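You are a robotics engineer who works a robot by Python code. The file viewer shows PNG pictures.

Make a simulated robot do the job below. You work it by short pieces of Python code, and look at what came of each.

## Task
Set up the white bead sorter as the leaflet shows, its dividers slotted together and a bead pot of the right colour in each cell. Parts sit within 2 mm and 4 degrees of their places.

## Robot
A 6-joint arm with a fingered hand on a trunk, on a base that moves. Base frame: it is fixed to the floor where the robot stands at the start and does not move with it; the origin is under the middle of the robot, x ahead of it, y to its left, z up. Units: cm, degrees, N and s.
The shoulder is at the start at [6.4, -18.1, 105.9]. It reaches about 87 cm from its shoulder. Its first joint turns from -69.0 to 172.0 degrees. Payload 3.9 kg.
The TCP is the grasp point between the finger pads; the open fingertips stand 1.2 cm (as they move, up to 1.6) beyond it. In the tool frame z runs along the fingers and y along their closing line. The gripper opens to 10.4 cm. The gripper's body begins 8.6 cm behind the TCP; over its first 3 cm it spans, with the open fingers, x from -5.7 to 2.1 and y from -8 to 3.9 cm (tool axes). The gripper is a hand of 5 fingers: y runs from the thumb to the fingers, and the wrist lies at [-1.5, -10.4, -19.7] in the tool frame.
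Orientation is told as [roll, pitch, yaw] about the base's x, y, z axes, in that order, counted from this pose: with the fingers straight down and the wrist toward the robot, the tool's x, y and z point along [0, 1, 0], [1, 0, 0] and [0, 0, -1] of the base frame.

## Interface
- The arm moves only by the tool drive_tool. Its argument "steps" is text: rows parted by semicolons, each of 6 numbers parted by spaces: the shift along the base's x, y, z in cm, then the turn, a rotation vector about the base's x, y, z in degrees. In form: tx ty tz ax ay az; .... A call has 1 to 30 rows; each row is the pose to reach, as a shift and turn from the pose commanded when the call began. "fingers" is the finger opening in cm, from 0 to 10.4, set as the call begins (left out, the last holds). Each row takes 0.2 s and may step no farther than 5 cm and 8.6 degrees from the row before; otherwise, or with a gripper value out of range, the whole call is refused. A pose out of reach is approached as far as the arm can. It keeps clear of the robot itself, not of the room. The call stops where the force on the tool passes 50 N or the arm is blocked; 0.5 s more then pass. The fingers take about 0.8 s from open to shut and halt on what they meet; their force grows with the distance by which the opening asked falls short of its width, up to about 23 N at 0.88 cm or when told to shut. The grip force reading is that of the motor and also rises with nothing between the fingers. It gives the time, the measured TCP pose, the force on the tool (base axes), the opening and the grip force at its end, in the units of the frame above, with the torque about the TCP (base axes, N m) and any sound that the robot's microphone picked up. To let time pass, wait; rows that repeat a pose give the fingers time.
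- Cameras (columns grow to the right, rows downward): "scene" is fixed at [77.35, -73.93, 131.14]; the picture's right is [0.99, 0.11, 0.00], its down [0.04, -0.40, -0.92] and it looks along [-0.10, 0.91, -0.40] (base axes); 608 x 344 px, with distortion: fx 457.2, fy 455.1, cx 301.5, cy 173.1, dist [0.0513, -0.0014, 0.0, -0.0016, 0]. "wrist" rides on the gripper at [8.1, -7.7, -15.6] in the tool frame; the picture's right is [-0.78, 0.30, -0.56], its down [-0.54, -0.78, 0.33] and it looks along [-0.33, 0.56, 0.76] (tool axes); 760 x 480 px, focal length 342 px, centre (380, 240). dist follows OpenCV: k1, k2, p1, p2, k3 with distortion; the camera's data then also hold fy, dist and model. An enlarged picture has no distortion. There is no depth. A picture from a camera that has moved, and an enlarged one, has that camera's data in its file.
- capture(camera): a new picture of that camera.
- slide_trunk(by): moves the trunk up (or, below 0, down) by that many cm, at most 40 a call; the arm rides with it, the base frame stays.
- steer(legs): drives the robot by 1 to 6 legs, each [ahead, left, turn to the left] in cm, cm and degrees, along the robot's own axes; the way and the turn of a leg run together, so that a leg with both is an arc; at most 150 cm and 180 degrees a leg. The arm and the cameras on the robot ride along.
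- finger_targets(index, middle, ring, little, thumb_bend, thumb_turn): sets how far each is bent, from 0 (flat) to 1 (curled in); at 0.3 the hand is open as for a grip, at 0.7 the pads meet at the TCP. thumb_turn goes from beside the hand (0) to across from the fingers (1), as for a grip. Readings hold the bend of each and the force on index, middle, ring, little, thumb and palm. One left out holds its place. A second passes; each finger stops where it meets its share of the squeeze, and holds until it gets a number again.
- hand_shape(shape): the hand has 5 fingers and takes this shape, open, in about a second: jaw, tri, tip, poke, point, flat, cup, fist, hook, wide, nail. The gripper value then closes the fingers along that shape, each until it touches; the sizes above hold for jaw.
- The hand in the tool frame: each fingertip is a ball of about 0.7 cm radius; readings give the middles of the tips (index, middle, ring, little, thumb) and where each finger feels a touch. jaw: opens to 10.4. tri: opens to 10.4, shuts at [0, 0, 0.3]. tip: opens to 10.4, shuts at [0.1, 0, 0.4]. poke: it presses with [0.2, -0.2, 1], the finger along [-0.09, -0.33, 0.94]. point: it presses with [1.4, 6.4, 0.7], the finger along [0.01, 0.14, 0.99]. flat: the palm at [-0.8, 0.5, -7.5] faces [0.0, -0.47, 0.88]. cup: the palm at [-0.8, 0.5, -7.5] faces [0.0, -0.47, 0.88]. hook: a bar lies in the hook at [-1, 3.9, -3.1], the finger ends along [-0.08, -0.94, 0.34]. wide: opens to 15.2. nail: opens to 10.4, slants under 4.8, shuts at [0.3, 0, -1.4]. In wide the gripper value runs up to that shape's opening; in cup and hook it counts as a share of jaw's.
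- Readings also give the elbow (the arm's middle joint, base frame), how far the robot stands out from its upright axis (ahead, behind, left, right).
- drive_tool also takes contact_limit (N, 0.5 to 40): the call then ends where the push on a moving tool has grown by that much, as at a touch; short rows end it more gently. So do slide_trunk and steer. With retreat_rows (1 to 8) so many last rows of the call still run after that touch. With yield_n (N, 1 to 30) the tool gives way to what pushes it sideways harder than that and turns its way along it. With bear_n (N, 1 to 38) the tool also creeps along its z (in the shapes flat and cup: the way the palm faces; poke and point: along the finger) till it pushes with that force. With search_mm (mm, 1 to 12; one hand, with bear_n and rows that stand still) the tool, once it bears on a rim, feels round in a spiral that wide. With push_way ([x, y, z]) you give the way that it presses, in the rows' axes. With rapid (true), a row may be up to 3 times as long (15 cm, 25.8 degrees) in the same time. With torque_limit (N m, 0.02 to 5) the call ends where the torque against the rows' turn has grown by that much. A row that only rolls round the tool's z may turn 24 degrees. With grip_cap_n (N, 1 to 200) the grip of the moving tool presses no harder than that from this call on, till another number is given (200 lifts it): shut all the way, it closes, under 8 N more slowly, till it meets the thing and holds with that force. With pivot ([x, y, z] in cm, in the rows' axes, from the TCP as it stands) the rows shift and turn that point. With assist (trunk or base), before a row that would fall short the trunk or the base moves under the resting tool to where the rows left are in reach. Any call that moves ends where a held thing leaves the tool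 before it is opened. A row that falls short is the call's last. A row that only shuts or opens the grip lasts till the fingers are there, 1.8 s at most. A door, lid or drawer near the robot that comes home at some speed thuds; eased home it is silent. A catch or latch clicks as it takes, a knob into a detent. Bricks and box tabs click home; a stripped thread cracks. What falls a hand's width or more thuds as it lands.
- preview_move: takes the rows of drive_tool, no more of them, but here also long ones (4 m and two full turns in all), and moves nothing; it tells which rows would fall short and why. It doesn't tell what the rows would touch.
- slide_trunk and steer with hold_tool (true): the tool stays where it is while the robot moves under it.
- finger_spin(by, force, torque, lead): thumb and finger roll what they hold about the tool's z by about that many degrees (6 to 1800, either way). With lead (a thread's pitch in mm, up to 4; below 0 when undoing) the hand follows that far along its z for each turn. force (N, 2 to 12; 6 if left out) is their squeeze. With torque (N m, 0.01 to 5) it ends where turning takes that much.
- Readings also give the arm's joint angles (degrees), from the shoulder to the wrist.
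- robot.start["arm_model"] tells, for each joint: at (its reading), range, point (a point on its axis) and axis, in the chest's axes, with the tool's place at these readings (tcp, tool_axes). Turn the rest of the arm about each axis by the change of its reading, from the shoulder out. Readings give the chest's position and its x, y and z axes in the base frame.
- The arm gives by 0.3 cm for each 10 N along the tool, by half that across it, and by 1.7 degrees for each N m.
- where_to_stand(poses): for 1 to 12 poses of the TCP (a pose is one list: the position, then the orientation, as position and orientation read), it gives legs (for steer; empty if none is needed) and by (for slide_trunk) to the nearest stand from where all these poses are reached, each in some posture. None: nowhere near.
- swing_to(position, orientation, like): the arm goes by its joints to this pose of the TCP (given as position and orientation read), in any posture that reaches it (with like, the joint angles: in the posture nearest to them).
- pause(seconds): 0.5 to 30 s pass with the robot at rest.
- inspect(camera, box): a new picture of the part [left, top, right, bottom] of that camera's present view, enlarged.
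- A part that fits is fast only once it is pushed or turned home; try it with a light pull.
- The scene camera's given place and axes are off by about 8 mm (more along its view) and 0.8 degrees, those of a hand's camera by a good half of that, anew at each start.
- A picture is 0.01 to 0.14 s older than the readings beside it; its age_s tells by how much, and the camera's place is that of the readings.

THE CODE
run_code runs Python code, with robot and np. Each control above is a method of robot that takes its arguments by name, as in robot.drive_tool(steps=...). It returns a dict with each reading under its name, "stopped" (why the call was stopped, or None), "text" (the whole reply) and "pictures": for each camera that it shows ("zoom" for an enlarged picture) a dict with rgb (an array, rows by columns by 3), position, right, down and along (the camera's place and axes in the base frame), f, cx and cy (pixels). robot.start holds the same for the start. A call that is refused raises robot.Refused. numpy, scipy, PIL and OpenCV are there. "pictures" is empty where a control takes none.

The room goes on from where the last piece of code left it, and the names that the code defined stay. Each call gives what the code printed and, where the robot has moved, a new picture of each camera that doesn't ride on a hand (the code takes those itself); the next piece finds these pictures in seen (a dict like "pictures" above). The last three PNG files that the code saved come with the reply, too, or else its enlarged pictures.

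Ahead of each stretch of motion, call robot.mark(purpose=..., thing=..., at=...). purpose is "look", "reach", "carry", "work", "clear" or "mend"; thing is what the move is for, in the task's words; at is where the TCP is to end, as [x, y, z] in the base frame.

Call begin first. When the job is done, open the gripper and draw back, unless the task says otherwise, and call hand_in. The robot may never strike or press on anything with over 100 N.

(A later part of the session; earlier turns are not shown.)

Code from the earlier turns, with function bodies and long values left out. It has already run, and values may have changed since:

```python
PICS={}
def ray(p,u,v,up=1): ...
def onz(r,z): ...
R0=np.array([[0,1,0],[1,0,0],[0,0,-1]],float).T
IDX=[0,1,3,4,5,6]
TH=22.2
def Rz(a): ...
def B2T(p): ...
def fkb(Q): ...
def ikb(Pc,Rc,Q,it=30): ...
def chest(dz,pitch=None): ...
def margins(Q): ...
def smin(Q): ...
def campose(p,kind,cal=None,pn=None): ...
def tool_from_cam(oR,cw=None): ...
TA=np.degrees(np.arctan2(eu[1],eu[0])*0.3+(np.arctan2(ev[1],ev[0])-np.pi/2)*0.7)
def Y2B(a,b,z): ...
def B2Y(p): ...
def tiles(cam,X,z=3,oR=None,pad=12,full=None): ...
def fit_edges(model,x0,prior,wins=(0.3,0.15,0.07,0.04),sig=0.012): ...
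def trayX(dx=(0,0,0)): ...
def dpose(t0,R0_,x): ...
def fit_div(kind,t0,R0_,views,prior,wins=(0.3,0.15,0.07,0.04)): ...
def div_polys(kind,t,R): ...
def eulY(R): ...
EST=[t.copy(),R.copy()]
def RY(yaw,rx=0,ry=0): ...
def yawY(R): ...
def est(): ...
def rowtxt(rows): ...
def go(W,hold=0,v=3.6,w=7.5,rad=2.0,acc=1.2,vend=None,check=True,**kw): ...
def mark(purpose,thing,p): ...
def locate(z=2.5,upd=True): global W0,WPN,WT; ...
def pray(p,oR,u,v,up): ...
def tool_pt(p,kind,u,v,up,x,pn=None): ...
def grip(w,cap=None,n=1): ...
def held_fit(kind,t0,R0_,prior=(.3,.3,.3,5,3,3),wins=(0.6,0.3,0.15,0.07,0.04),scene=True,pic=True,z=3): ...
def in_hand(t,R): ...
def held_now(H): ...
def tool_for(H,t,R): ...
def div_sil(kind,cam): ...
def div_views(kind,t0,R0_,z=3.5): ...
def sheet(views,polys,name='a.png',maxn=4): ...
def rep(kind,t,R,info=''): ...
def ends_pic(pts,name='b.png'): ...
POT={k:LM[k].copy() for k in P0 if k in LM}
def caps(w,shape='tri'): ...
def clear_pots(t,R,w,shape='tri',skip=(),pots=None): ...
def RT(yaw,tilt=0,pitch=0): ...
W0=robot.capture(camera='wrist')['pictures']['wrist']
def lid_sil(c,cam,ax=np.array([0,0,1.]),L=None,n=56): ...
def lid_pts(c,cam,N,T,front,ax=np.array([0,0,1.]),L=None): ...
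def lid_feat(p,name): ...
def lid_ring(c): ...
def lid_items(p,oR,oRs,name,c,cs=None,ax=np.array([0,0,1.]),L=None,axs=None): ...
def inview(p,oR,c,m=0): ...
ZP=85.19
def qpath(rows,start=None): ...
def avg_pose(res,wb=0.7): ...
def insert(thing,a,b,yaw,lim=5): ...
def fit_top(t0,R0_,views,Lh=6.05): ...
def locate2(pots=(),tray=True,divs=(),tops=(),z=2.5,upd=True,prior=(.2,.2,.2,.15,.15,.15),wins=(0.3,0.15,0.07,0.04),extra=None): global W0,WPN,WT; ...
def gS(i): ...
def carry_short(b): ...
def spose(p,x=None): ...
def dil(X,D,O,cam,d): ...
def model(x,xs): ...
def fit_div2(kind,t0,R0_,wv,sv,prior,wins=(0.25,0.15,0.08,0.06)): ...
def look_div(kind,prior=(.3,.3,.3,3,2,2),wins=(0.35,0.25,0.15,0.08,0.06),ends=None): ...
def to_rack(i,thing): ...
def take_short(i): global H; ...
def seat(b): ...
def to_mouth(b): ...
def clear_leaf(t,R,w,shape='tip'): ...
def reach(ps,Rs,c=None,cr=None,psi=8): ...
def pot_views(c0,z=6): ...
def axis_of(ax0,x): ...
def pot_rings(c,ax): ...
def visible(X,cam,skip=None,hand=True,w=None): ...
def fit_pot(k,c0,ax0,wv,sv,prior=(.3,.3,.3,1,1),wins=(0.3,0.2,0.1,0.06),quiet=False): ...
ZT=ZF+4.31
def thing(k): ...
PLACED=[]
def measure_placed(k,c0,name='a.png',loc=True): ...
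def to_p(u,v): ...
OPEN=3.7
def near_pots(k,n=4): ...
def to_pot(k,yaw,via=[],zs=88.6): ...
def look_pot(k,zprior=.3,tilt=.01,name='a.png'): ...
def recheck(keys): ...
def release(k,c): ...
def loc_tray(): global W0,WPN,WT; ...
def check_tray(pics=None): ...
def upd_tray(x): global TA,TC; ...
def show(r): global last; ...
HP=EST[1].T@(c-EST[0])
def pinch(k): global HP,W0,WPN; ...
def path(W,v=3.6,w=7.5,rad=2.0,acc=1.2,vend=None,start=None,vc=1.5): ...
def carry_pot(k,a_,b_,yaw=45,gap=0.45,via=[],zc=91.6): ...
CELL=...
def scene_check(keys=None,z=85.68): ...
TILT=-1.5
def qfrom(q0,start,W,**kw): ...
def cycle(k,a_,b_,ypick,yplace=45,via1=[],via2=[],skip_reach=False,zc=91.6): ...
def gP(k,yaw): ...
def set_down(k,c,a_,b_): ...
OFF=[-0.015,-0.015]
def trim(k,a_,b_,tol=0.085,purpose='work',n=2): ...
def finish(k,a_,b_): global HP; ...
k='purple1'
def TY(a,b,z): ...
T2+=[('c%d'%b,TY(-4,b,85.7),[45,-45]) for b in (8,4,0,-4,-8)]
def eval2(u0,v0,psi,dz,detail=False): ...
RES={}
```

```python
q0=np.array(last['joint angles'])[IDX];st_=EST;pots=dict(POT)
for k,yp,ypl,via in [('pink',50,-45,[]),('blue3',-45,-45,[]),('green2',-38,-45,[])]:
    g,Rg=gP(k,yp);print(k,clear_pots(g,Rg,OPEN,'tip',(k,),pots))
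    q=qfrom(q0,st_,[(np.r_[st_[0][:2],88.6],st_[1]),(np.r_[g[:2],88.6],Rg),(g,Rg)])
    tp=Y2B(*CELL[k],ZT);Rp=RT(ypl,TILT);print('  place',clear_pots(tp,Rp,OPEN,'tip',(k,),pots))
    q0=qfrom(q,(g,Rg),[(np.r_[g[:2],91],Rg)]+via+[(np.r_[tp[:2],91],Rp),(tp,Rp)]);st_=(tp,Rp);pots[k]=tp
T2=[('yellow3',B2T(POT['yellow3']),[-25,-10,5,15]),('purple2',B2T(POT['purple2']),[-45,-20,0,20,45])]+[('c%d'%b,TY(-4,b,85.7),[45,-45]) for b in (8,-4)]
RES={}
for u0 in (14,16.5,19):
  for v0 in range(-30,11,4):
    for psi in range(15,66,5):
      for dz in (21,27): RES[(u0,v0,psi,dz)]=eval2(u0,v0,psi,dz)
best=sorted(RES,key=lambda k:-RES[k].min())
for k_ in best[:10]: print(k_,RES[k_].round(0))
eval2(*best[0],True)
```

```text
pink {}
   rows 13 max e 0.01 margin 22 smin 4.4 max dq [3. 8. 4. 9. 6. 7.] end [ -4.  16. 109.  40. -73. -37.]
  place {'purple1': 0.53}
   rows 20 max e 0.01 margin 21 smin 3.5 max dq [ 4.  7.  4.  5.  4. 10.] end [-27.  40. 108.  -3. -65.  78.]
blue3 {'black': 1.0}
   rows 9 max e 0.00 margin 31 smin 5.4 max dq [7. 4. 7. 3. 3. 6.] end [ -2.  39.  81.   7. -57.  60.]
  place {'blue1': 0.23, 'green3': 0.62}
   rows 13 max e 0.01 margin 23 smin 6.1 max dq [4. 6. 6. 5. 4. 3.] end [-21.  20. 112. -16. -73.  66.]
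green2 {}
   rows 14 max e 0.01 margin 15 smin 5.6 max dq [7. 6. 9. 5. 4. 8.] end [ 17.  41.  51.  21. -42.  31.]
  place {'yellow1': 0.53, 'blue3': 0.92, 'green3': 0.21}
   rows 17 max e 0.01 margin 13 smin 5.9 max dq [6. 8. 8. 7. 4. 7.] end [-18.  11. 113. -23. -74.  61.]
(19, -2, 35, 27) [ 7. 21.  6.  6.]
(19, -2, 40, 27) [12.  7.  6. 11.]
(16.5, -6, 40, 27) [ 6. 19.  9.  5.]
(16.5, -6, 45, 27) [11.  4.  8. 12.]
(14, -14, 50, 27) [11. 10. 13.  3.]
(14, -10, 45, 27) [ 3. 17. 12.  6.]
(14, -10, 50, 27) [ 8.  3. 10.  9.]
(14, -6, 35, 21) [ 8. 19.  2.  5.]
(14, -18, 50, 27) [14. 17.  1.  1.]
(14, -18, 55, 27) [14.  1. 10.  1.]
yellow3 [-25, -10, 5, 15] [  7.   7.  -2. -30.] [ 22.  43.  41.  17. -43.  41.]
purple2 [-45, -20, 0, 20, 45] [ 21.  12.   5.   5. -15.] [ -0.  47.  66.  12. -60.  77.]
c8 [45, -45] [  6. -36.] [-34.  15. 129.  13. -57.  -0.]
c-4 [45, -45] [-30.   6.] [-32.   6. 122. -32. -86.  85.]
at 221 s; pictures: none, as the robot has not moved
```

```python
OFF=[-0.012,0.012]
def gP(k,yaw):
    R=RT(yaw,TILT);return np.r_[POT[k][:2],ZP-0.04]-R[:,0]*0.06+R[:,1]*0.04,R
cycle('pink',-4,-8,48,-45,zc=91.0);scene_check()
```

```text
clear {} 21.23
rows 13 max e 0.02 min margin 21 smin 4.4 max dq [ 3.  8.  5. 10.  6.  7.] end [ -5.  16. 109.  38. -72. -36.]
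  > stop None t 224.1 Y [ 1.93 17.68 85.27] F [0.2, 0.6, 0.2] w 3.73 ff [0.0, 0.1, 0.0, 0.0, 0.0, 0.1] 
locate [ 0.02  0.04 -0.22 -0.    0.16 -0.19] {'n': 181, 'inl': 169, 'sd': array([0.01, 0.01, 0.02, 0.11, 0.09, 0.07])} | diff to EST [-0.   -0.01  0.03] [-0.09  0.03  0.01] | to reading [ 0.12  0.1  -0.09]
EST [ 2.05 17.78 85.18] yaw,rx,ry [48.02  1.02 -0.97]
pink lid [ 1.99 17.79 85.18] tilt [-0. -0.] foot [ 1.99 17.79 80.88] 91 85 sd [0.01 0.01 0.01 0.01 0.01]
  lid in tool frame [ 0.05 -0.04 -0.01]
  > stop None t 225.2 Y [ 1.96 17.69 85.3 ] F [-0.3, 0.4, 0.9] w 2.24 ff [6.3, 0.1, 0.0, 0.0, 6.2, 0.0] 
  tips [[0.06, 1.62, 0.37], [-0.83, -0.34, -4.95], [-2.43, -0.63, -5.81], [-3.57, -0.86, -6.43], [-0.06, -2.0, 0.32]]
  held at [ 0.06 -0.16 -0.01]
rows 19 max e 0.01 min margin 21 smin 3.5 max dq [ 4.  6.  4.  5.  4. 11.] end [-28.  42. 109.  -2. -65.  79.]
  > stop None t 229.5 Y [-4.07 -8.19 86.24] F [0.3, 0.2, -0.2] w 2.22 ff [6.9, 0.0, 0.0, 0.0, 6.9, 0.1] 
locate [-0.03  0.13  0.   -0.03  0.09 -0.02] 134 134 [0.01 0.02 0.02 0.08 0.08 0.04] | diff to EST [-0.15  0.03  0.01]
pink lid [-4.14 -7.99 86.16] tilt [-0. -0.] foot [-4.14 -7.99 81.86] 70 64 sd [0.01 0.01 0.02 0.01 0.01]
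  in hand [ 0.05 -0.14 -0.02] was [ 0.06 -0.16 -0.01]
  > stop None t 230.5 Y [-3.96 -8.23 85.73] F [-0.2, 0.4, 0.2] w 2.24 ff [7.4, 0.0, 0.1, 0.0, 7.2, 0.0] 
locate [-0.    0.22  0.01 -0.03  0.08  0.08] 137 135 [0.01 0.02 0.01 0.08 0.07 0.04] | diff to EST [ 0.   -0.09  0.01]
pink lid [-4.02 -8.07 85.71] tilt [-0. -0.] foot [-4.02 -8.07 81.41] 68 62 sd [0.01 0.01 0.02 0.01 0.01]
  in hand [ 0.05 -0.14 -0.04] was [ 0.05 -0.14 -0.02]
   standing error mm [-0.1 -0.9]
  > stop None t 231.5 Y [-3.94 -8.21 85.75] F [0.3, -0.6, -0.2] w 2.24 ff [7.1, 0.0, 0.0, 0.1, 7.2, 0.0] 
locate [-0.01  0.23  0.01 -0.04  0.08  0.08] 136 136 [0.01 0.02 0.01 0.08 0.07 0.04] | diff to EST [ 0.01 -0.04  0.03]
pink lid [-4.01 -8.04 85.72] tilt [-0. -0.] foot [-4.   -8.04 81.42] 69 60 sd [0.01 0.01 0.02 0.01 0.01]
  in hand [ 0.05 -0.14 -0.02] was [ 0.05 -0.14 -0.02]
   standing error mm [ 0.1 -0.5]
  > stop None t 232.9 Y [-3.93 -8.21 85.76] F [0.9, 0.0, 0.4] w 3.81 ff [0.1, 0.0, 0.1, 0.0, 0.0, 0.0] 
  tips [[0.07, 2.6, 0.33], [-0.84, -0.49, -4.77], [-2.44, -0.71, -5.76], [-3.64, -0.82, -6.17], [-0.03, -2.69, 0.32]]
locate [ 0.    0.22  0.01 -0.02  0.08  0.09] 144 138 [0.01 0.02 0.01 0.08 0.07 0.04] | diff to EST [ 0.01 -0.01  0.  ]
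pink lid [-3.98 -8.08 85.68] tilt [-0.  0.] foot [-3.98 -8.08 81.38] 100 92 sd [0.01 0.01 0.01 0.01 0.01]
== pink error mm [ 0.2 -0.8] finger forces [0.1, 0.0, 0.1, 0.0, 0.0, 0.0]
scene errors mm: red [0.9 0.5] | orange1 [0.  0.7] | yellow2 [0.4 0.6] | green1 [-0.6 -0.1] | blue2 [0.1 0.1] | orange2 [0.6 0.6] | purple1 [0.4 0.1] | pink [ 0.2 -1. ]
at 233 s; pictures: scene, b.png, a.png, c.png
```

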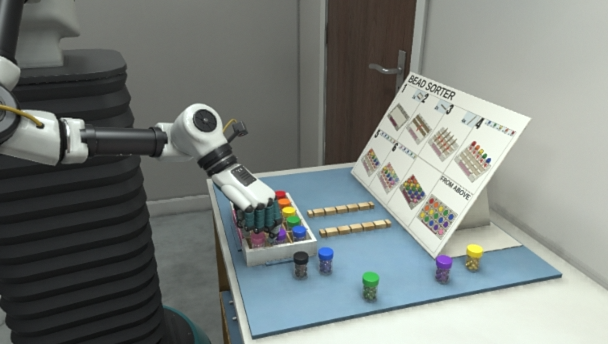

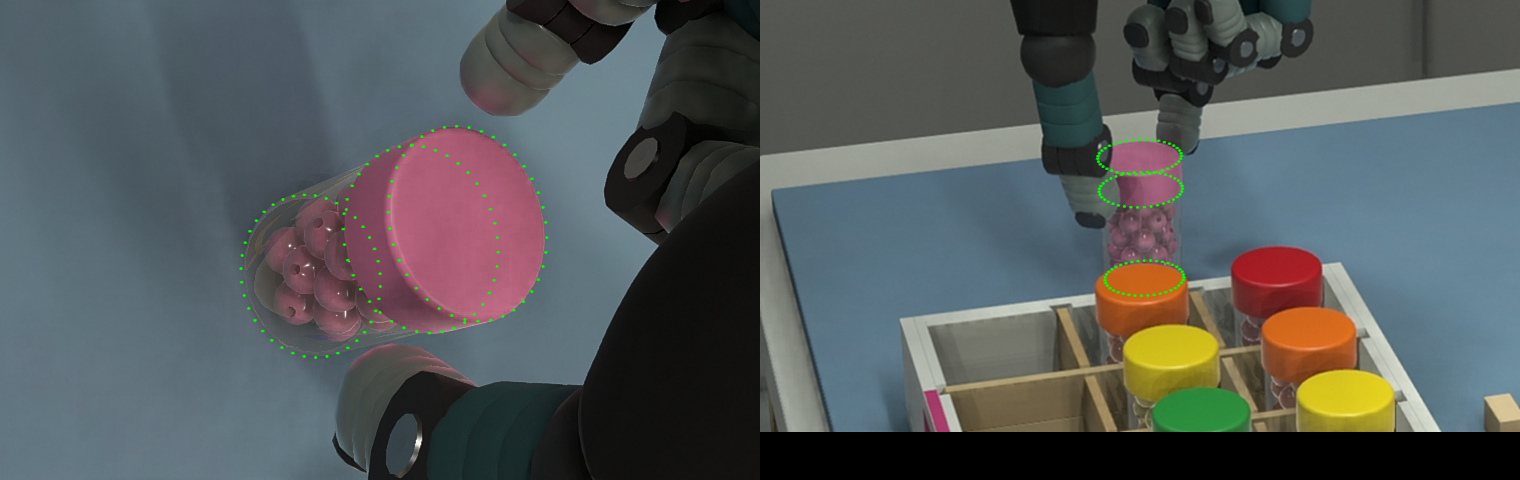

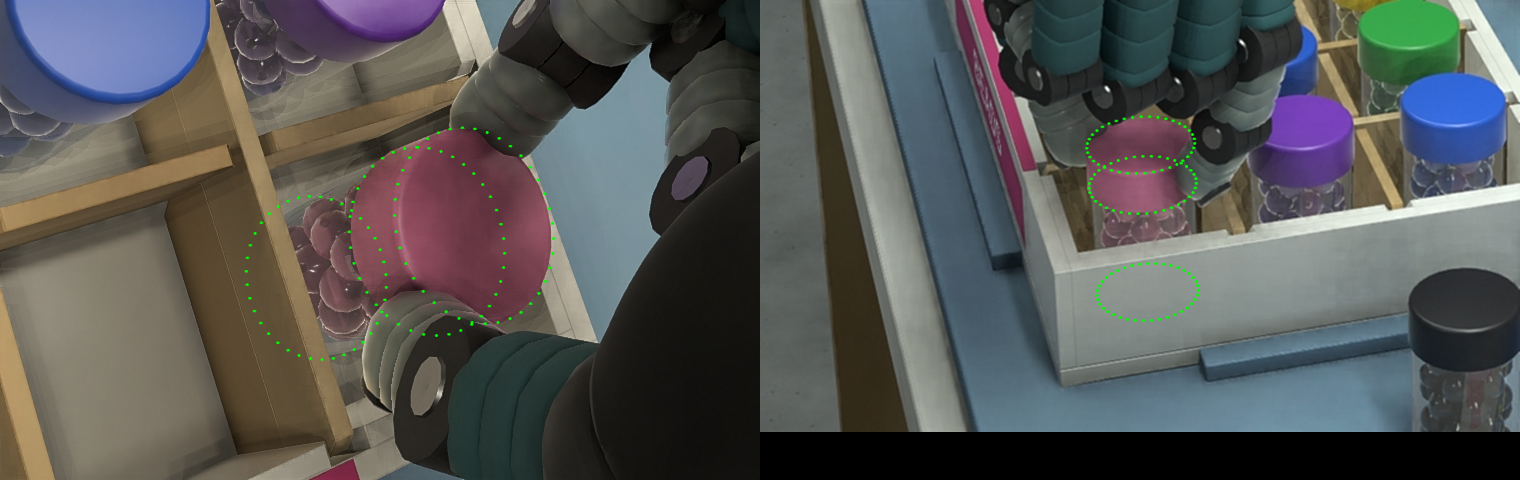

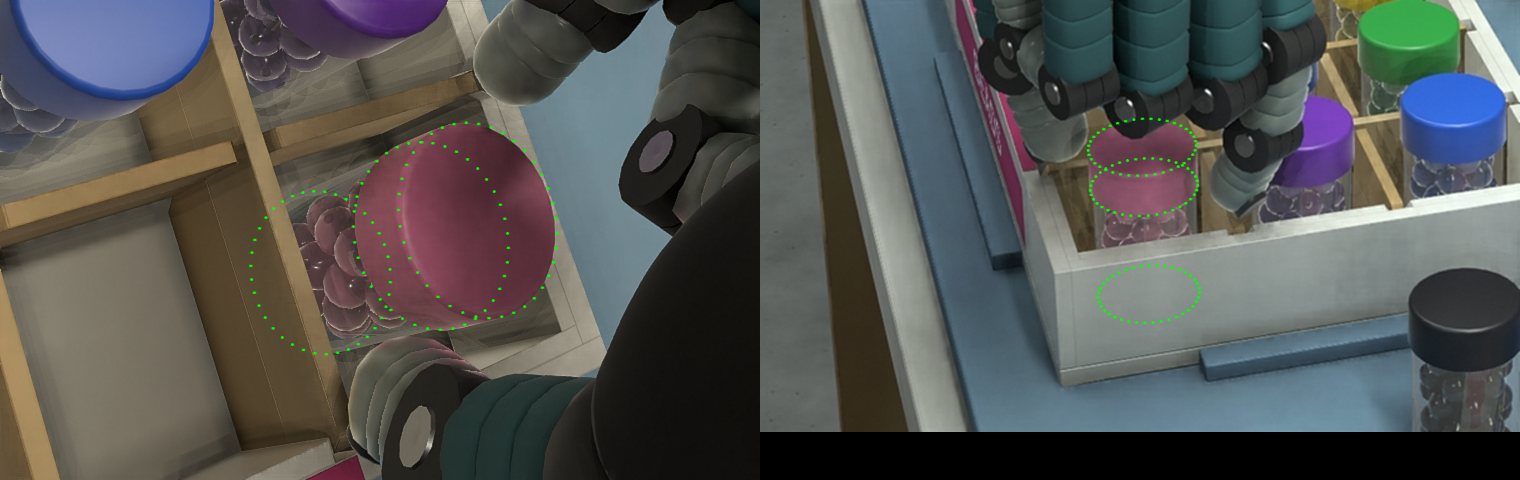

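```python
OFF=[-0.025,0.025]
trim.__defaults__=(0.1,'work',2)
cycle('blue3',-4,0,-48,-45,zc=91.0);scene_check()
```

```text
clear {'black': 1.14} 16.96
rows 9 max e 0.00 min margin 31 smin 5.4 max dq [7. 4. 7. 2. 3. 5.] end [ -2.  38.  80.   5. -59.  62.]
  > stop None t 235.2 Y [  6.76 -15.9   85.15] F [-1.1, 0.0, 0.2] w 3.82 ff [0.0, 0.1, 0.0, 0.1, 0.1, 0.1] 
locate [-0.02  0.16 -0.04  0.03  0.11 -0.02] {'n': 356, 'inl': 331, 'sd': array([0.  , 0.01, 0.01, 0.08, 0.06, 0.02])} | diff to EST [ 0.13  0.09 -0.06] [-0.01 -0.01 -0.18] | to reading [ 0.04  0.04 -0.06]
EST [  6.8  -15.86  85.09] yaw,rx,ry [-48.19  -1.13  -1.01]
blue3 lid [  6.68 -15.89  85.18] tilt [-0.  0.] foot [  6.68 -15.89  80.88] 93 91 sd [0.01 0.01 0.01 0.01 0.01]
  lid in tool frame [-0.11 -0.06 -0.09]
  > stop None t 236.8 Y [  6.73 -15.87  85.19] F [0.3, -0.8, -0.1] w 2.15 ff [7.2, 0.0, 0.0, 0.1, 7.2, 0.1] 
  tips [[0.02, 1.75, 0.35], [-0.96, -0.32, -5.24], [-2.54, -0.71, -6.08], [-3.54, -0.72, -6.68], [-0.01, -1.92, 0.32]]
  held at [-0.12 -0.05 -0.09]
rows 13 max e 0.01 min margin 24 smin 6.2 max dq [4. 5. 6. 5. 3. 3.] end [-20.  21. 113. -15. -73.  66.]
  > stop None t 239.8 Y [-4.06 -0.14 86.18] F [-0.1, -1.0, -0.4] w 2.15 ff [6.9, 0.0, 0.0, 0.0, 7.1, 0.1] 
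locate [-0.1  -0.02 -0.01  0.01  0.03  0.03] 175 144 [0.01 0.01 0.02 0.09 0.11 0.04] | diff to EST [-0.2  -0.25  0.  ]
blue3 lid [-4.2  -0.14 86.27] tilt [ 0. -0.] foot [-4.2  -0.14 81.97] 75 72 sd [0.01 0.01 0.02 0.01 0.01]
  in hand [-0.05 -0.13 -0.23] was [-0.12 -0.05 -0.09]
  > stop None t 241.4 Y [-3.79 -0.03 85.6 ] F [-1.1, 0.1, 2.4] w 2.15 ff [7.1, 0.0, 0.0, 0.0, 7.6, 0.0] 
locate [ 0.02 -0.12 -0.04 -0.02  0.02  0.06] 174 144 [0.01 0.01 0.02 0.09 0.11 0.04] | diff to EST [ 0.09 -0.15  0.06]
blue3 lid [-3.98 -0.16 85.77] tilt [ 0. -0.] foot [-3.98 -0.16 81.47] 73 66 sd [0.01 0.01 0.02 0.01 0.01]
  in hand [-0.07 -0.13 -0.26] was [-0.05 -0.13 -0.23]
   standing error mm [ 0.5 -1.9]
  > stop None t 242.4 Y [-3.69  0.17 85.53] F [0.6, -0.7, 2.8] w 2.15 ff [7.4, 0.0, 0.0, 0.1, 7.1, 0.1] 
locate [-0.06  0.17 -0.08 -0.06  0.03  0.05] 218 218 [0.01 0.01 0.01 0.06 0.1  0.02] | diff to EST [0.06 0.32 0.02]
blue3 lid [-3.95  0.2  85.69] tilt [ 0. -0.] foot [-3.95  0.2  81.39] 75 72 sd [0.01 0.01 0.02 0.01 0.01]
  in hand [-0.15 -0.05 -0.15] was [-0.05 -0.13 -0.23]
   standing error mm [0.7 1.7]
  > stop None t 243.7 Y [-3.66  0.14 85.4 ] F [0.7, 0.2, -0.1] w 3.74 ff [0.0, 0.1, 0.0, 0.0, 0.0, 0.0] 
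  tips [[0.0, 2.62, 0.44], [-0.84, -0.38, -4.79], [-2.51, -0.73, -5.67], [-3.66, -0.77, -6.41], [-0.02, -2.75, 0.31]]
locate [-0.04  0.15  0.02  0.02  0.06  0.02] 190 190 [0.01 0.01 0.02 0.07 0.1  0.03] | diff to EST [-0.05  0.02 -0.09]
blue3 lid [-4.01  0.21 85.67] tilt [-0.  0.] foot [-4.01  0.21 81.37] 103 95 sd [0.01 0.01 0.01 0.01 0.01]
== blue3 error mm [-0.1  2.1] finger forces [0.0, 0.1, 0.0, 0.0, 0.0, 0.0]
scene errors mm: red [1.  0.6] | orange1 [0.2 0. ] | yellow2 [0.5 0.8] | green1 [-0.6 -0. ] | blue2 [0.1 0. ] | blue1 [1.1 1. ] | purple1 [0.5 0.2] | pink [ 0.4 -0.4] | blue3 [0.  1.6]
at 244 s; pictures: scene, b.png, a.png, c.png
```

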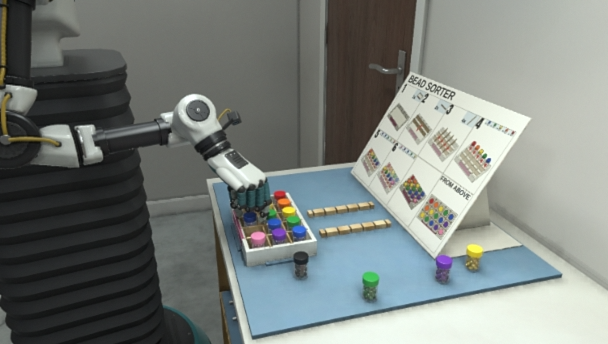

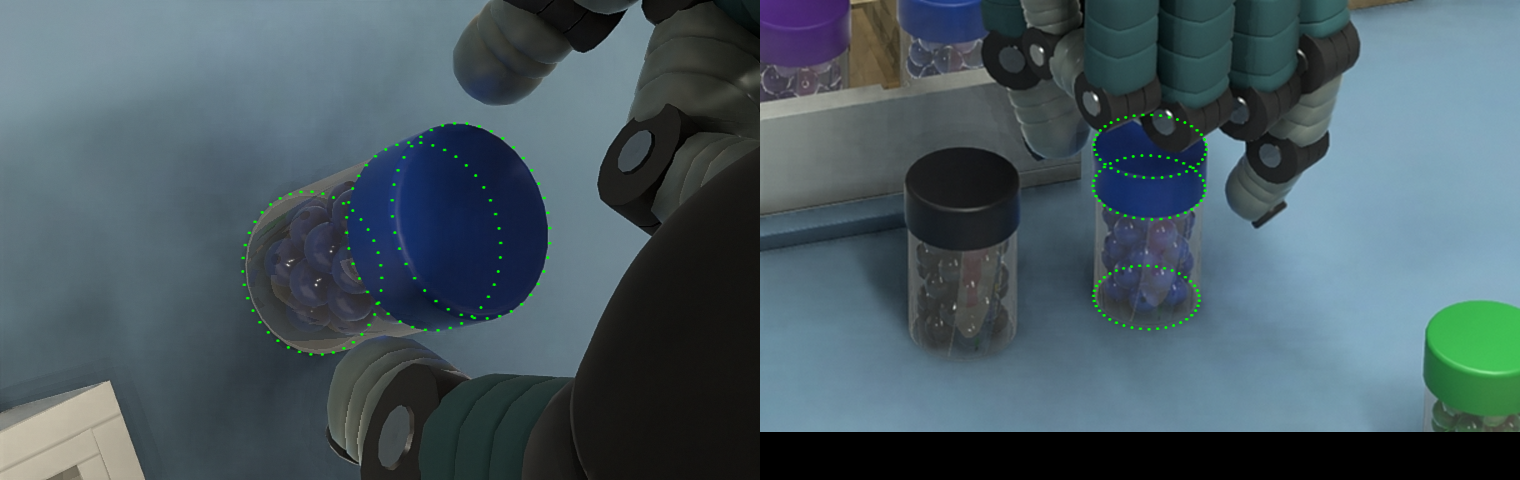

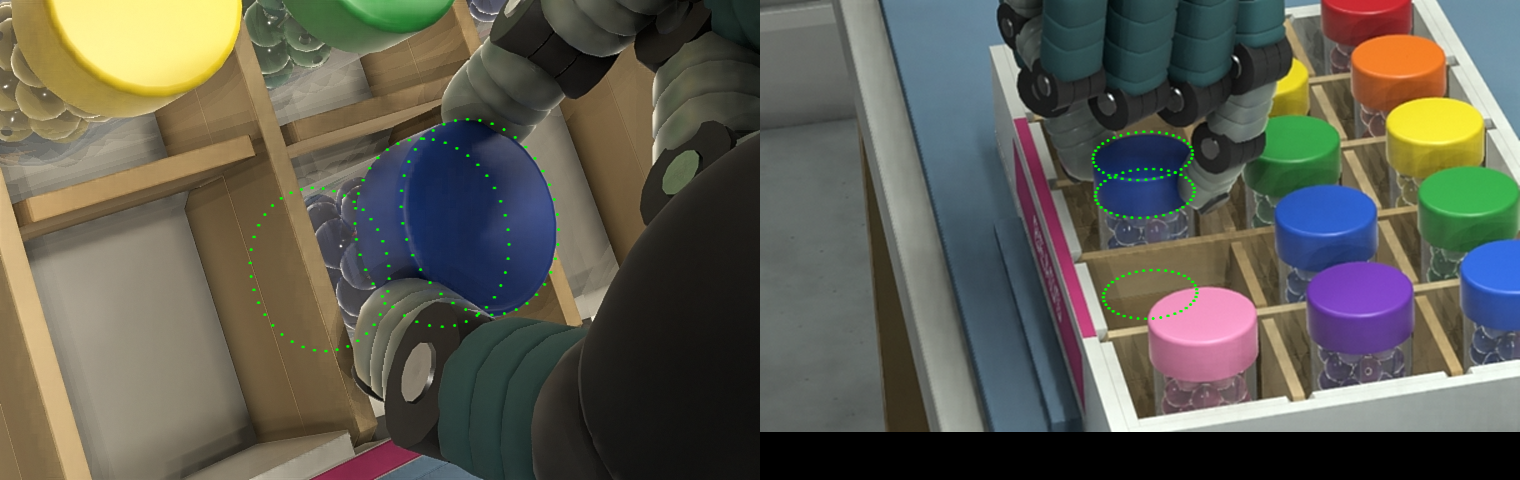

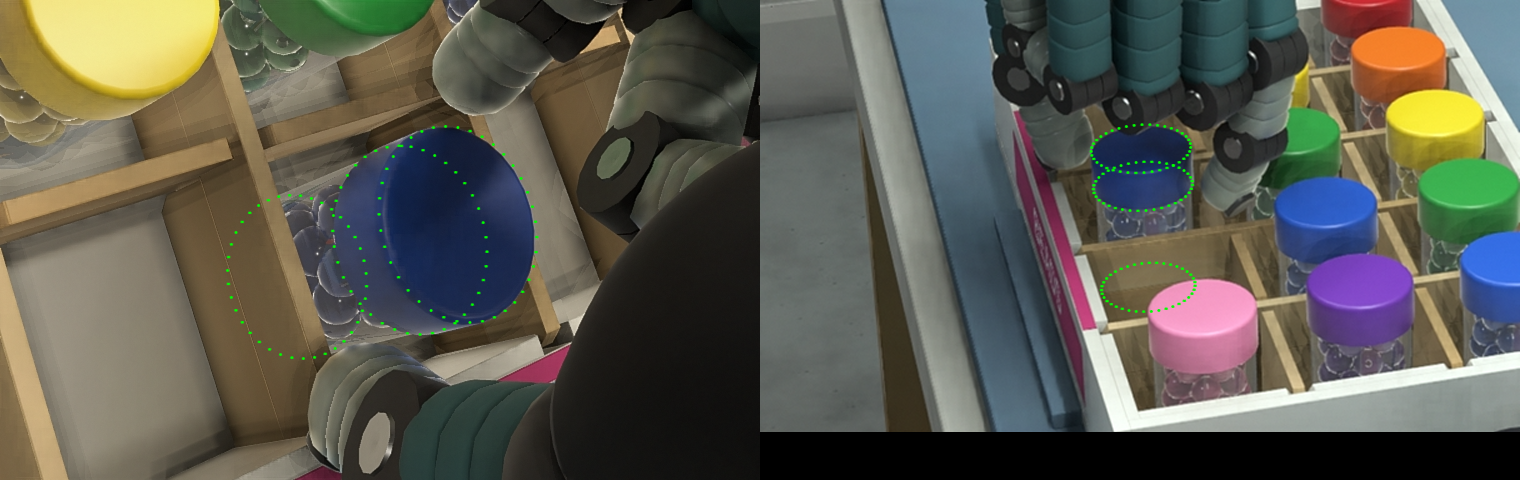

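```python
def loc_tray(skip=None,use_lids=True):
    global W0,WT,WPN
    TX=trayX();W0=robot.capture(camera='wrist')['pictures']['wrist'];o0=campose(W0,'w');m=visible(TX[0],o0[0]);TX=[x[m] for x in TX]
    ks=[q for q in PLACED if use_lids and q!=skip and inview(W0,o0,POT[q],-15) and np.linalg.norm(POT[q][:2]-EST[0][:2])>2]
    SI={}
    for q in ks:
        S=lid_sil(POT[q],o0[0],n=28);v=visible(lid_pts(POT[q],o0[0],*S)[0],o0[0],q)
        if v.sum()>8: SI[q]=[s[v] for s in S]
    _,WT=tiles('wrist',np.vstack([TX[0]]+[lid_ring(POT[q])[0][::5] for q in SI]),2.5,full=W0)
    LP={q:lid_pts(POT[q],o0[0],*SI[q]) for q in SI}
    LX=[[(q,lid_feat(p,q)) for q in SI if inview(p,o0,POT[q],40)] for p in WT]
    def model(x,xs):
        oR=campose(W0,'w',pn=x[:6]);X=dil(*TX,oR[0],x[6])
        return [(p,oR,X,TX[1],TX[2],'lum',0.02) for p in WT]+[(p,oR,*LP[q],f,0.02) for p,L in zip(WT,LX) for q,f in L]
    x,info=fit_edges(model,np.zeros(7),(.25,.25,.15,.12,.12,.12,.01),(0.4,0.25,0.15,0.07,0.05))
    WPN=x[:6];t,R=tool_from_cam(campose(W0,'w',pn=WPN))
    print('locate',WPN,info['n'],info['inl'],len(SI),'| diff to EST',(t-EST[0])@Rz(TA));EST[:]=[t,R]
    return info['inl']/info['n']
k='blue3';PLACED.remove(k);loc_tray();c=measure_placed(k,POT[k],loc=False);POT[k]=c;print(EST[1].T@(c-EST[0]))
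```

```text
locate [-0.05  0.15  0.04 -0.03  0.   -0.03] 607 518 9 | diff to EST [-0.01  0.    0.02]
blue3 lid [-4.02  0.2  85.67] tilt [-0. -0.] foot [-4.02  0.2  81.37] 103 94 sd [0.01 0.01 0.01 0.01 0.01]
[-0.16 -0.04 -0.2 ]
at 244 s; pictures: a.png
```

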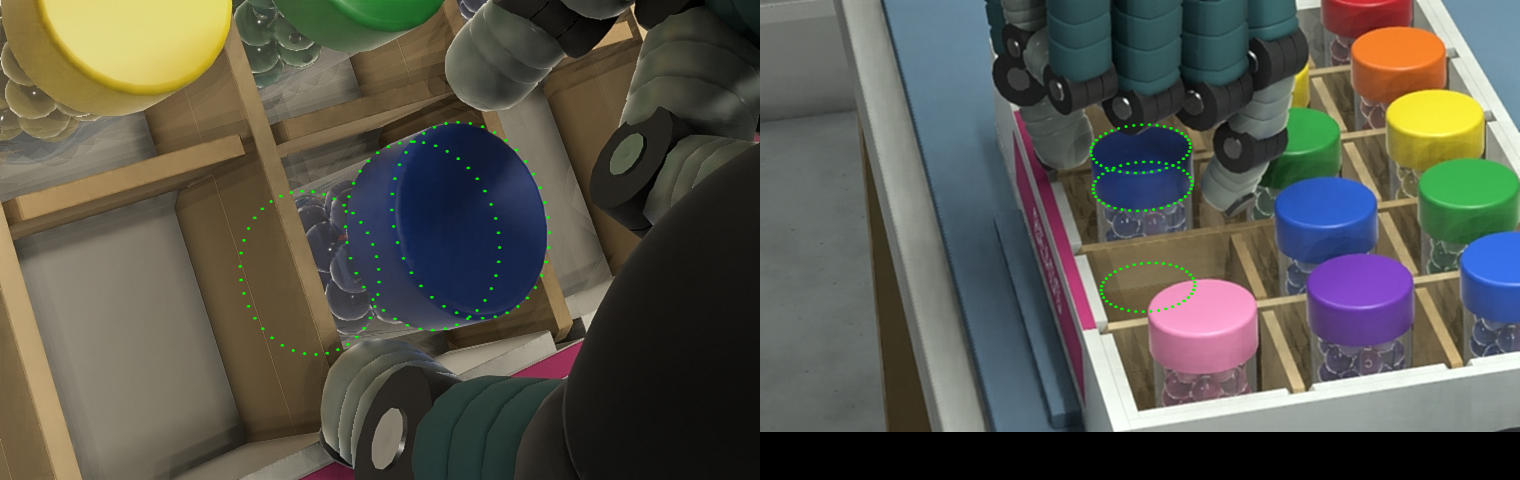

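```python
mark('mend',thing(k),EST[0])
if pinch(k):
    c=trim(k,-4,0,tol=0.075,purpose='mend');release(k,Y2B(-4,0,ZT))
scene_check();x=check_tray()
```

```text
> stop None t 244.9 Y [-3.65  0.14 85.41] F [-0.3, -1.2, -0.3] w 2.3 ff [6.6, 0.0, 0.0, 0.1, 6.9, 0.1] 
  tips [[0.05, 1.69, 0.39], [-0.99, -0.28, -4.98], [-2.46, -0.83, -5.77], [-3.6, -0.82, -6.42], [0.02, -1.84, 0.35]]
  held at [-0.18 -0.11 -0.2 ]
locate [-0.05  0.16  0.04 -0.03  0.02 -0.03] 609 522 9 | diff to EST [ 0.01 -0.01  0.01]
blue3 lid [-4.07  0.23 85.69] tilt [ 0. -0.] foot [-4.07  0.23 81.39] 78 75 sd [0.01 0.01 0.02 0.01 0.01]
  in hand [-0.18 -0.12 -0.22] was [-0.18 -0.11 -0.2 ]
   standing error mm [-0.5  2.1]
  > stop None t 245.8 Y [-3.68 -0.   85.57] F [0.1, 0.0, 0.3] w 2.13 ff [7.1, 0.0, 0.1, 0.0, 7.3, 0.1] 
locate [-0.14  0.17 -0.11 -0.05  0.04 -0.06] 510 434 9 | diff to EST [-0.02  0.02  0.04]
blue3 lid [-4.03  0.02 85.73] tilt [ 0. -0.] foot [-4.03  0.02 81.43] 73 71 sd [0.01 0.01 0.02 0.01 0.01]
  in hand [-0.19 -0.07 -0.22] was [-0.18 -0.11 -0.2 ]
   standing error mm [-0.1 -0. ]
  > stop None t 247.3 Y [-3.68 -0.01 85.58] F [-0.1, -0.8, 1.1] w 3.57 ff [0.1, 0.1, 0.0, 0.0, 0.0, 0.0] 
  tips [[-0.08, 2.64, 0.37], [-0.83, -0.36, -4.79], [-2.46, -0.69, -5.54], [-3.66, -0.79, -6.16], [-0.09, -2.7, 0.34]]
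locate [-0.14  0.17 -0.11 -0.05  0.03 -0.06] 505 424 9 | diff to EST [ 0.   -0.01  0.01]
blue3 lid [-4.02 -0.03 85.67] tilt [ 0. -0.] foot [-4.02 -0.03 81.37] 105 98 sd [0.01 0.01 0.01 0.01 0.01]
scene errors mm: red [1.  0.5] | orange1 [0.2 0. ] | yellow2 [0.5 0.7] | green1 [-0.6 -0.2] | blue2 [ 0.1 -0.1] | blue1 [1.  0.9] | purple1 [0.4 0.1] | pink [ 0.4 -0.5] | blue3 [-0.1 -0.8]
tray shift (a,b) [0.002, 0.004] turn 0.01 dil 0.009 {'n': 384, 'inl': 384, 'sd': array([0.  , 0.01, 0.02, 0.  ])}
at 247 s; pictures: scene, a.png, c.png
```

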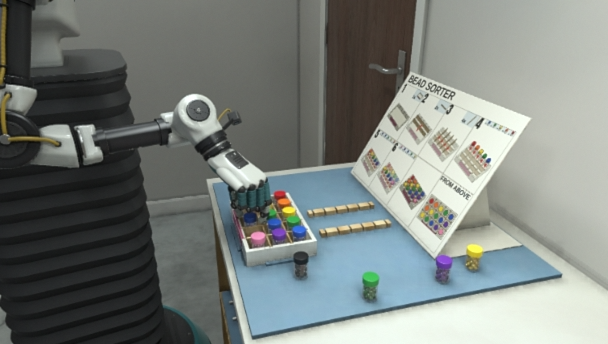

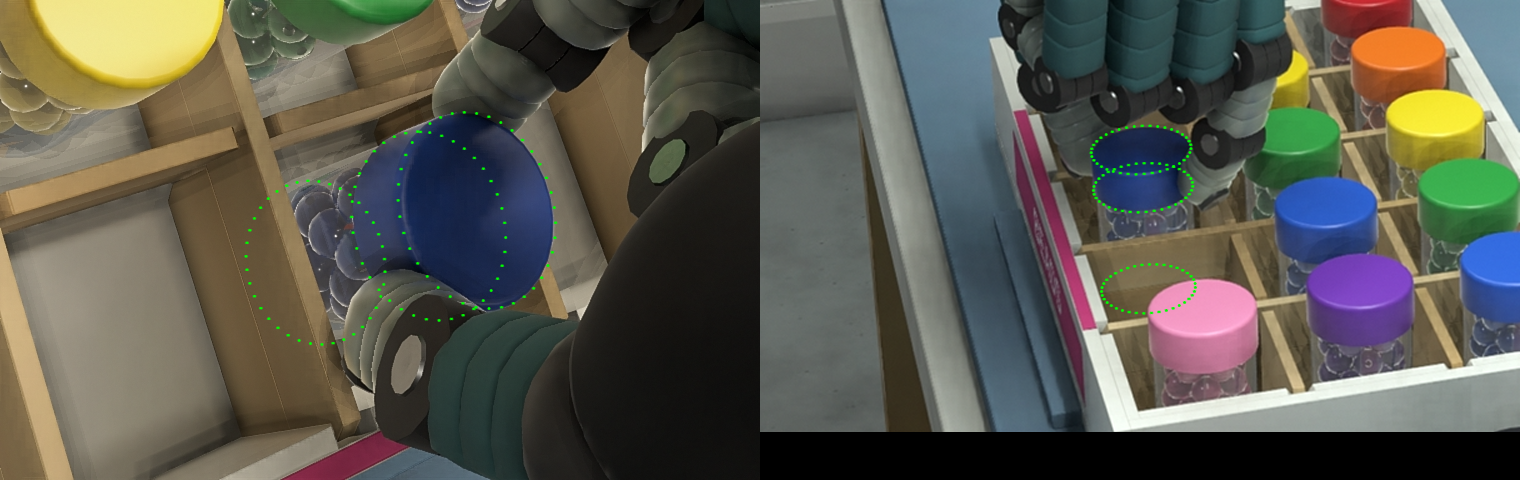

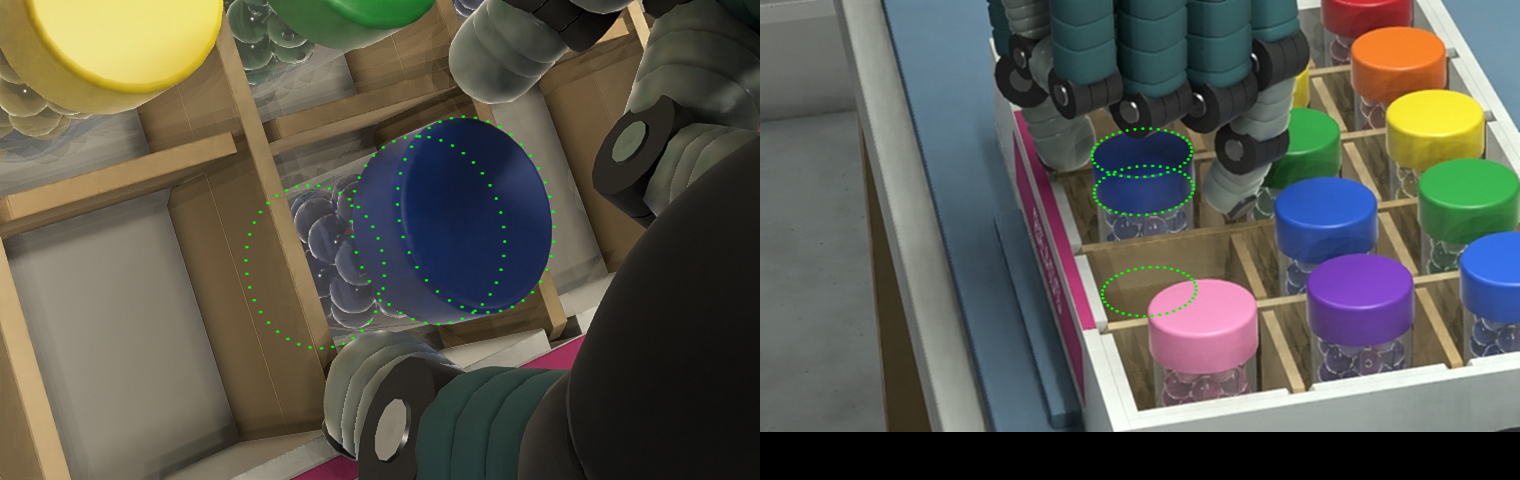

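```python
def pre(da,db): EST[0]=EST[0]+Rz(TA)@np.array([da,db,0.])
def finish(k,a_,b_):
    global HP
    c,ax=look_pot(k);e=B2Y(c)-[a_,b_,ZT+0.45]
    if np.abs(e).max()>0.4 or np.abs(EST[1].T@(c-EST[0])-HP).max()>0.3: print('CHECK hover');return False
    HP=EST[1].T@(c-EST[0])
    r=set_down(k,c,a_,b_)
    if r['stopped']: print('CHECK set down');return False
    c=trim(k,a_,b_,n=1)
    if np.linalg.norm((B2Y(c)-[a_+OFF[0],b_+OFF[1],0])[:2])>0.11: print('CHECK before release');return False
    release(k,Y2B(a_,b_,ZT));e=(B2Y(POT[k])-[a_,b_,0])[:2];print('==',k,'error mm',(e*10).round(1),'finger forces',last['finger forces'])
    return np.linalg.norm(e)<0.13
def cycle(k,a_,b_,ypick,yplace=45,via1=[],via2=[],skip_reach=False,zc=91.6,p1=(0,0),p2=(0,0)):
    if not skip_reach:
        pre(*p1)
        if not to_pot(k,ypick,via1): print('CHECK at the pot');return False
    if not pinch(k): print('CHECK pinch');return False
    pre(*p2);r=carry_pot(k,a_,b_,yplace,via=via2,zc=zc)
    if r['stopped'] or r['finger forces'][0]<4: print('CHECK carry');return False
    return finish(k,a_,b_)
cycle('green2',-4,4,-40,-45,zc=91.0,p1=(0.14,0.05),p2=(-0.16,-0.05));scene_check()
```

```text
clear {} 14.9
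rows 14 max e 0.01 min margin 14 smin 5.7 max dq [7. 6. 9. 5. 4. 8.] end [ 18.  41.  51.  19. -43.  34.]
  > stop None t 251.3 Y [ 11.26 -25.13  85.2 ] F [0.4, 0.0, 0.4] w 3.57 ff [0.1, 0.0, 0.0, 0.0, 0.2, 0.0] 
locate [-0.04  0.26  0.08 -0.12  0.13 -0.  ] {'n': 112, 'inl': 112, 'sd': array([0.01, 0.02, 0.02, 0.13, 0.11, 0.07])} | diff to EST [-0.12 -0.05 -0.01] [ 0.3  -0.1  -0.24] | to reading [-0.07  0.15 -0.06]
EST [ 11.19 -24.98  85.14] yaw,rx,ry [-40.25  -0.67  -1.24]
green2 lid [ 11.31 -24.86  85.19] tilt [0. 0.] foot [ 11.31 -24.86  80.89] 88 88 sd [0.01 0.01 0.01 0.01 0.01]
  lid in tool frame [ 0.17  0.01 -0.05]
  > stop None t 252.7 Y [ 11.23 -25.18  85.27] F [-0.7, -1.0, 0.4] w 1.95 ff [7.1, 0.1, 0.1, 0.0, 7.2, 0.0] 
  tips [[0.06, 1.45, 0.4], [-0.81, -0.35, -5.18], [-2.51, -0.67, -5.99], [-3.56, -0.74, -6.51], [-0.02, -2.1, 0.31]]
  held at [ 0.2  -0.23 -0.05]
rows 16 max e 0.01 min margin 14 smin 6.1 max dq [6. 8. 9. 7. 5. 8.] end [-18.  11. 114. -22. -75.  61.]
  > stop None t 257.2 Y [-3.81  3.67 86.2 ] F [0.1, -0.2, 0.2] w 1.96 ff [7.3, 0.0, 0.0, 0.0, 7.2, 0.0] 
locate [-0.11  0.06  0.05 -0.08  0.01 -0.05] 417 346 9 | diff to EST [ 0.21  0.02 -0.08]
green2 lid [-3.76  4.04 86.07] tilt [-0. -0.] foot [-3.76  4.04 81.77] 69 64 sd [0.01 0.01 0.02 0.01 0.01]
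  in hand [ 0.24 -0.22 -0.06] was [ 0.2  -0.23 -0.05]
  > stop None t 258.0 Y [-3.9   3.63 85.91] F [0.2, 0.0, 0.0] w 1.96 ff [7.4, 0.0, 0.0, 0.0, 7.3, 0.0] 
locate [-0.11  0.09  0.06 -0.14  0.02 -0.05] 420 353 9 | diff to EST [-0.02  0.05  0.13]
green2 lid [-4.01  4.06 85.79] tilt [-0. -0.] foot [-4.01  4.06 81.49] 59 55 sd [0.01 0.01 0.02 0.01 0.01]
  in hand [ 0.23 -0.21 -0.03] was [ 0.24 -0.22 -0.06]
   standing error mm [0.2 0.3]
  > stop None t 259.4 Y [-3.9   3.63 85.89] F [-0.8, 0.2, -0.1] w 3.73 ff [0.1, 0.0, 0.1, 0.1, 0.0, 0.1] 
  tips [[-0.02, 2.59, 0.38], [-0.9, -0.37, -4.85], [-2.54, -0.68, -5.93], [-3.55, -0.72, -6.18], [0.03, -2.65, 0.3]]
locate [-0.12  0.09  0.05 -0.13  0.01 -0.05] 426 356 9 | diff to EST [-0.01  0.   -0.02]
green2 lid [-4.03  4.04 85.66] tilt [-0. -0.] foot [-4.03  4.04 81.36] 94 88 sd [0.01 0.01 0.01 0.01 0.01]
== green2 error mm [-0.3  0.4] finger forces [0.1, 0.0, 0.1, 0.1, 0.0, 0.1]
scene errors mm: red [0.9 0.6] | orange1 [0.2 0. ] | yellow2 [0.5 0.9] | green1 [-0.7 -0.1] | blue2 [ 0.1 -0.1] | green3 [0.6 0.8] | blue1 [1.  0.9] | purple1 [0.4 0.1] | pink [ 0.4 -0.5] | blue3 [-0.  -0.5] | green2 [-0.2 -0.1]
at 259 s; pictures: scene, b.png, a.png, c.png
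```

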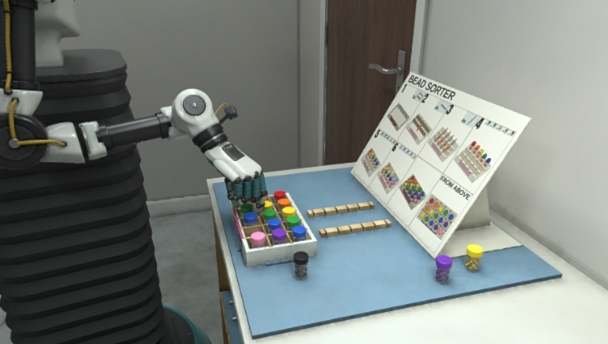

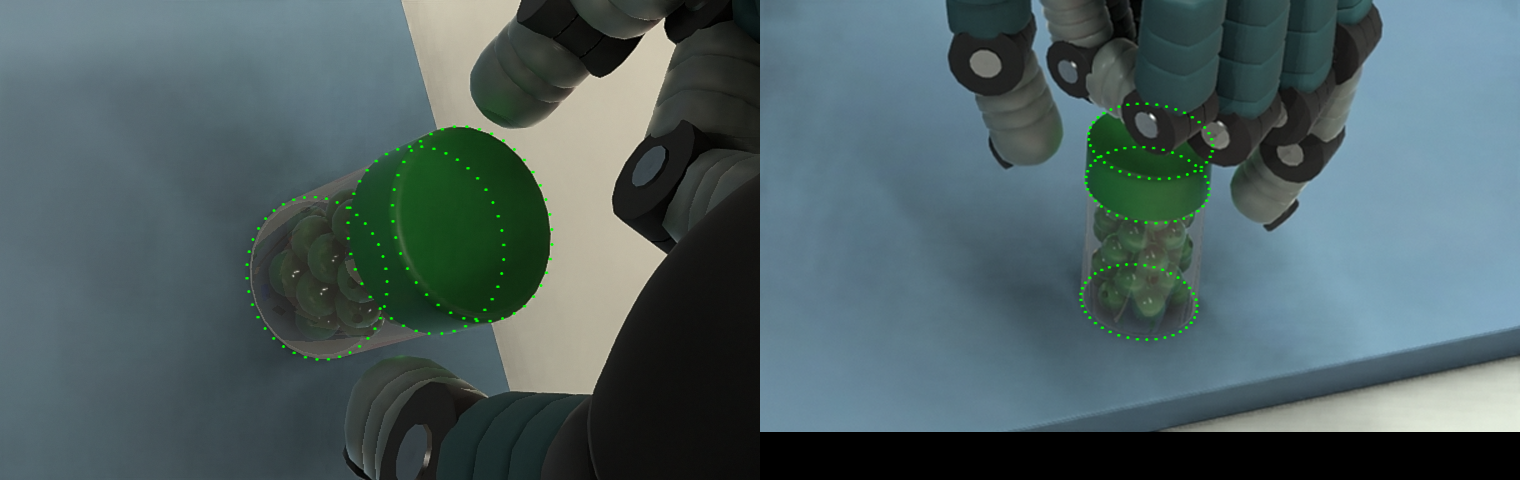

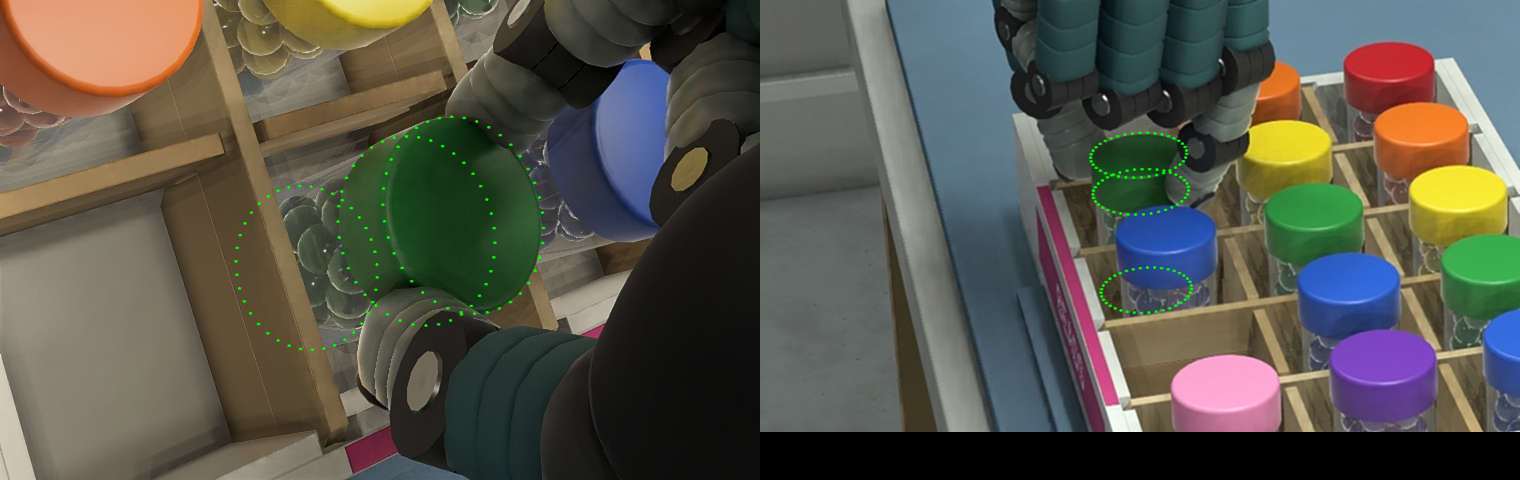

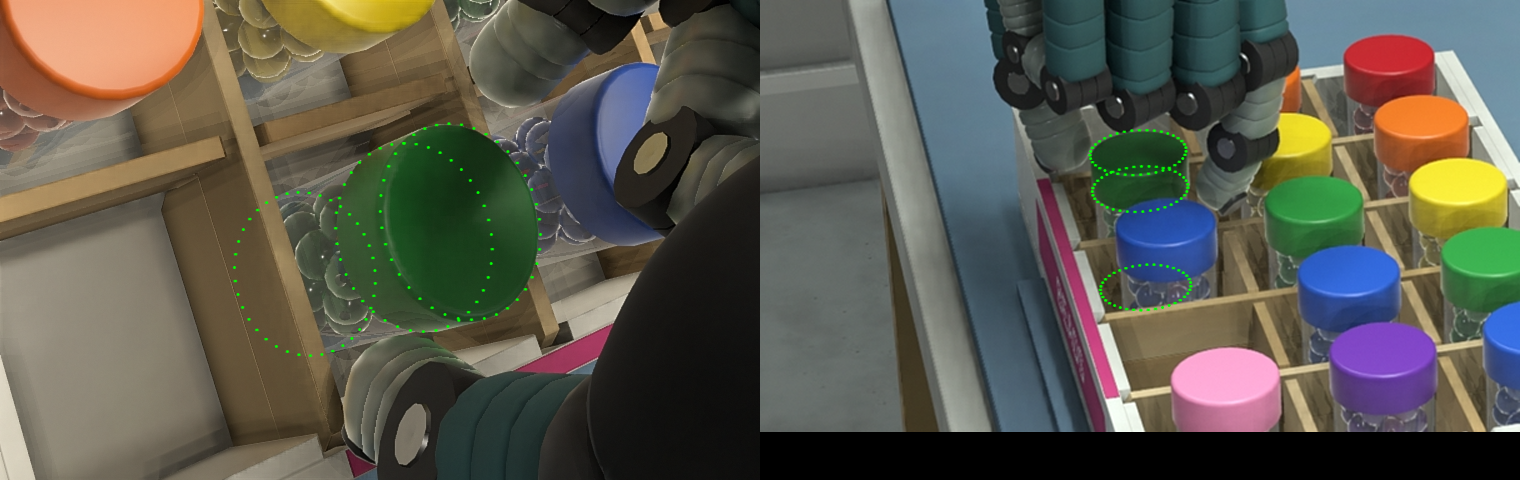

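```python
import inspect as _i
print(last['text'])
print(EST)
print({k:np.round(B2Y(v),2) for k,v in POT.items()})
```

```text
time_s: 259.4
position: [55.58, 9.59, 85.89]
orientation: [-0.1, -1.5, -21.8]
ft_force: [-0.8, 0.2, -0.1]
mean force: [-0.16, -0.01, -0.1]
torque: [-0.03, 0.0, -0.03]
gripper_width: 3.73
gripper_force: 0.0
shape: tip
bend: [0.55, 0.93, 0.97, 0.97, 0.56, 1.0]
finger forces: [0.1, 0.0, 0.1, 0.1, 0.0, 0.1]
fingertips: [[-0.02, 2.59, 0.38], [-0.9, -0.37, -4.85], [-2.54, -0.68, -5.93], [-3.55, -0.72, -6.18], [0.03, -2.65, 0.3]]
joint angles: [-18.4, 11.5, 0.0, 113.4, -22.2, -74.2, 60.7]
elbow: [17.03, -0.28, 102.47]
joints allow a turn about the tool's z of: [70.0, -170.0]
trunk travel left (down, up): [-44.5, 1.2]
robot x, y, heading: [9.56, 23.67, 30.9]
stands out: [35.8, 31.7, 28.4, 41.5]
chest position: [7.14, 22.35, 134.21]
chest axes: [[0.8577, 0.5142, -0.0001], [-0.5142, 0.8577, 0.0025], [0.0014, -0.0021, 1.0]]
[array([55.42,  9.65, 85.74]), array([[ 0.37,  0.93,  0.02],
       [ 0.93, -0.37, -0.01],
       [-0.  ,  0.03, -1.  ]])]
{'purple1': array([ 0.02, -7.99, 85.69]), 'yellow1': array([ 0.04,  3.98, 85.68]), 'blue1': array([ 0.08, -3.93, 85.69]), 'pink': array([-3.98, -8.08, 85.68]), 'red': array([ 4.09,  8.09, 85.67]), 'green1': array([ 3.93, -3.99, 85.68]), 'blue2': array([ 4.  , -8.01, 85.69]), 'orange2': array([ 0.06,  8.06, 85.68]), 'blue3': array([-4.02, -0.03, 85.67]), 'black': array([  2.06, -15.91,  85.18]), 'green2': array([-4.03,  4.04, 85.66]), 'green3': array([ 0.05,  0.09, 85.68]), 'purple2': array([ 25.47, -23.87,  85.19]), 'yellow3': array([ 32.6 , -22.32,  85.18]), 'yellow2': array([ 4.05, -0.01, 85.69]), 'orange1': array([ 4.02,  3.98, 85.7 ])}
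at 259 s; pictures: none, as the robot has not moved
```

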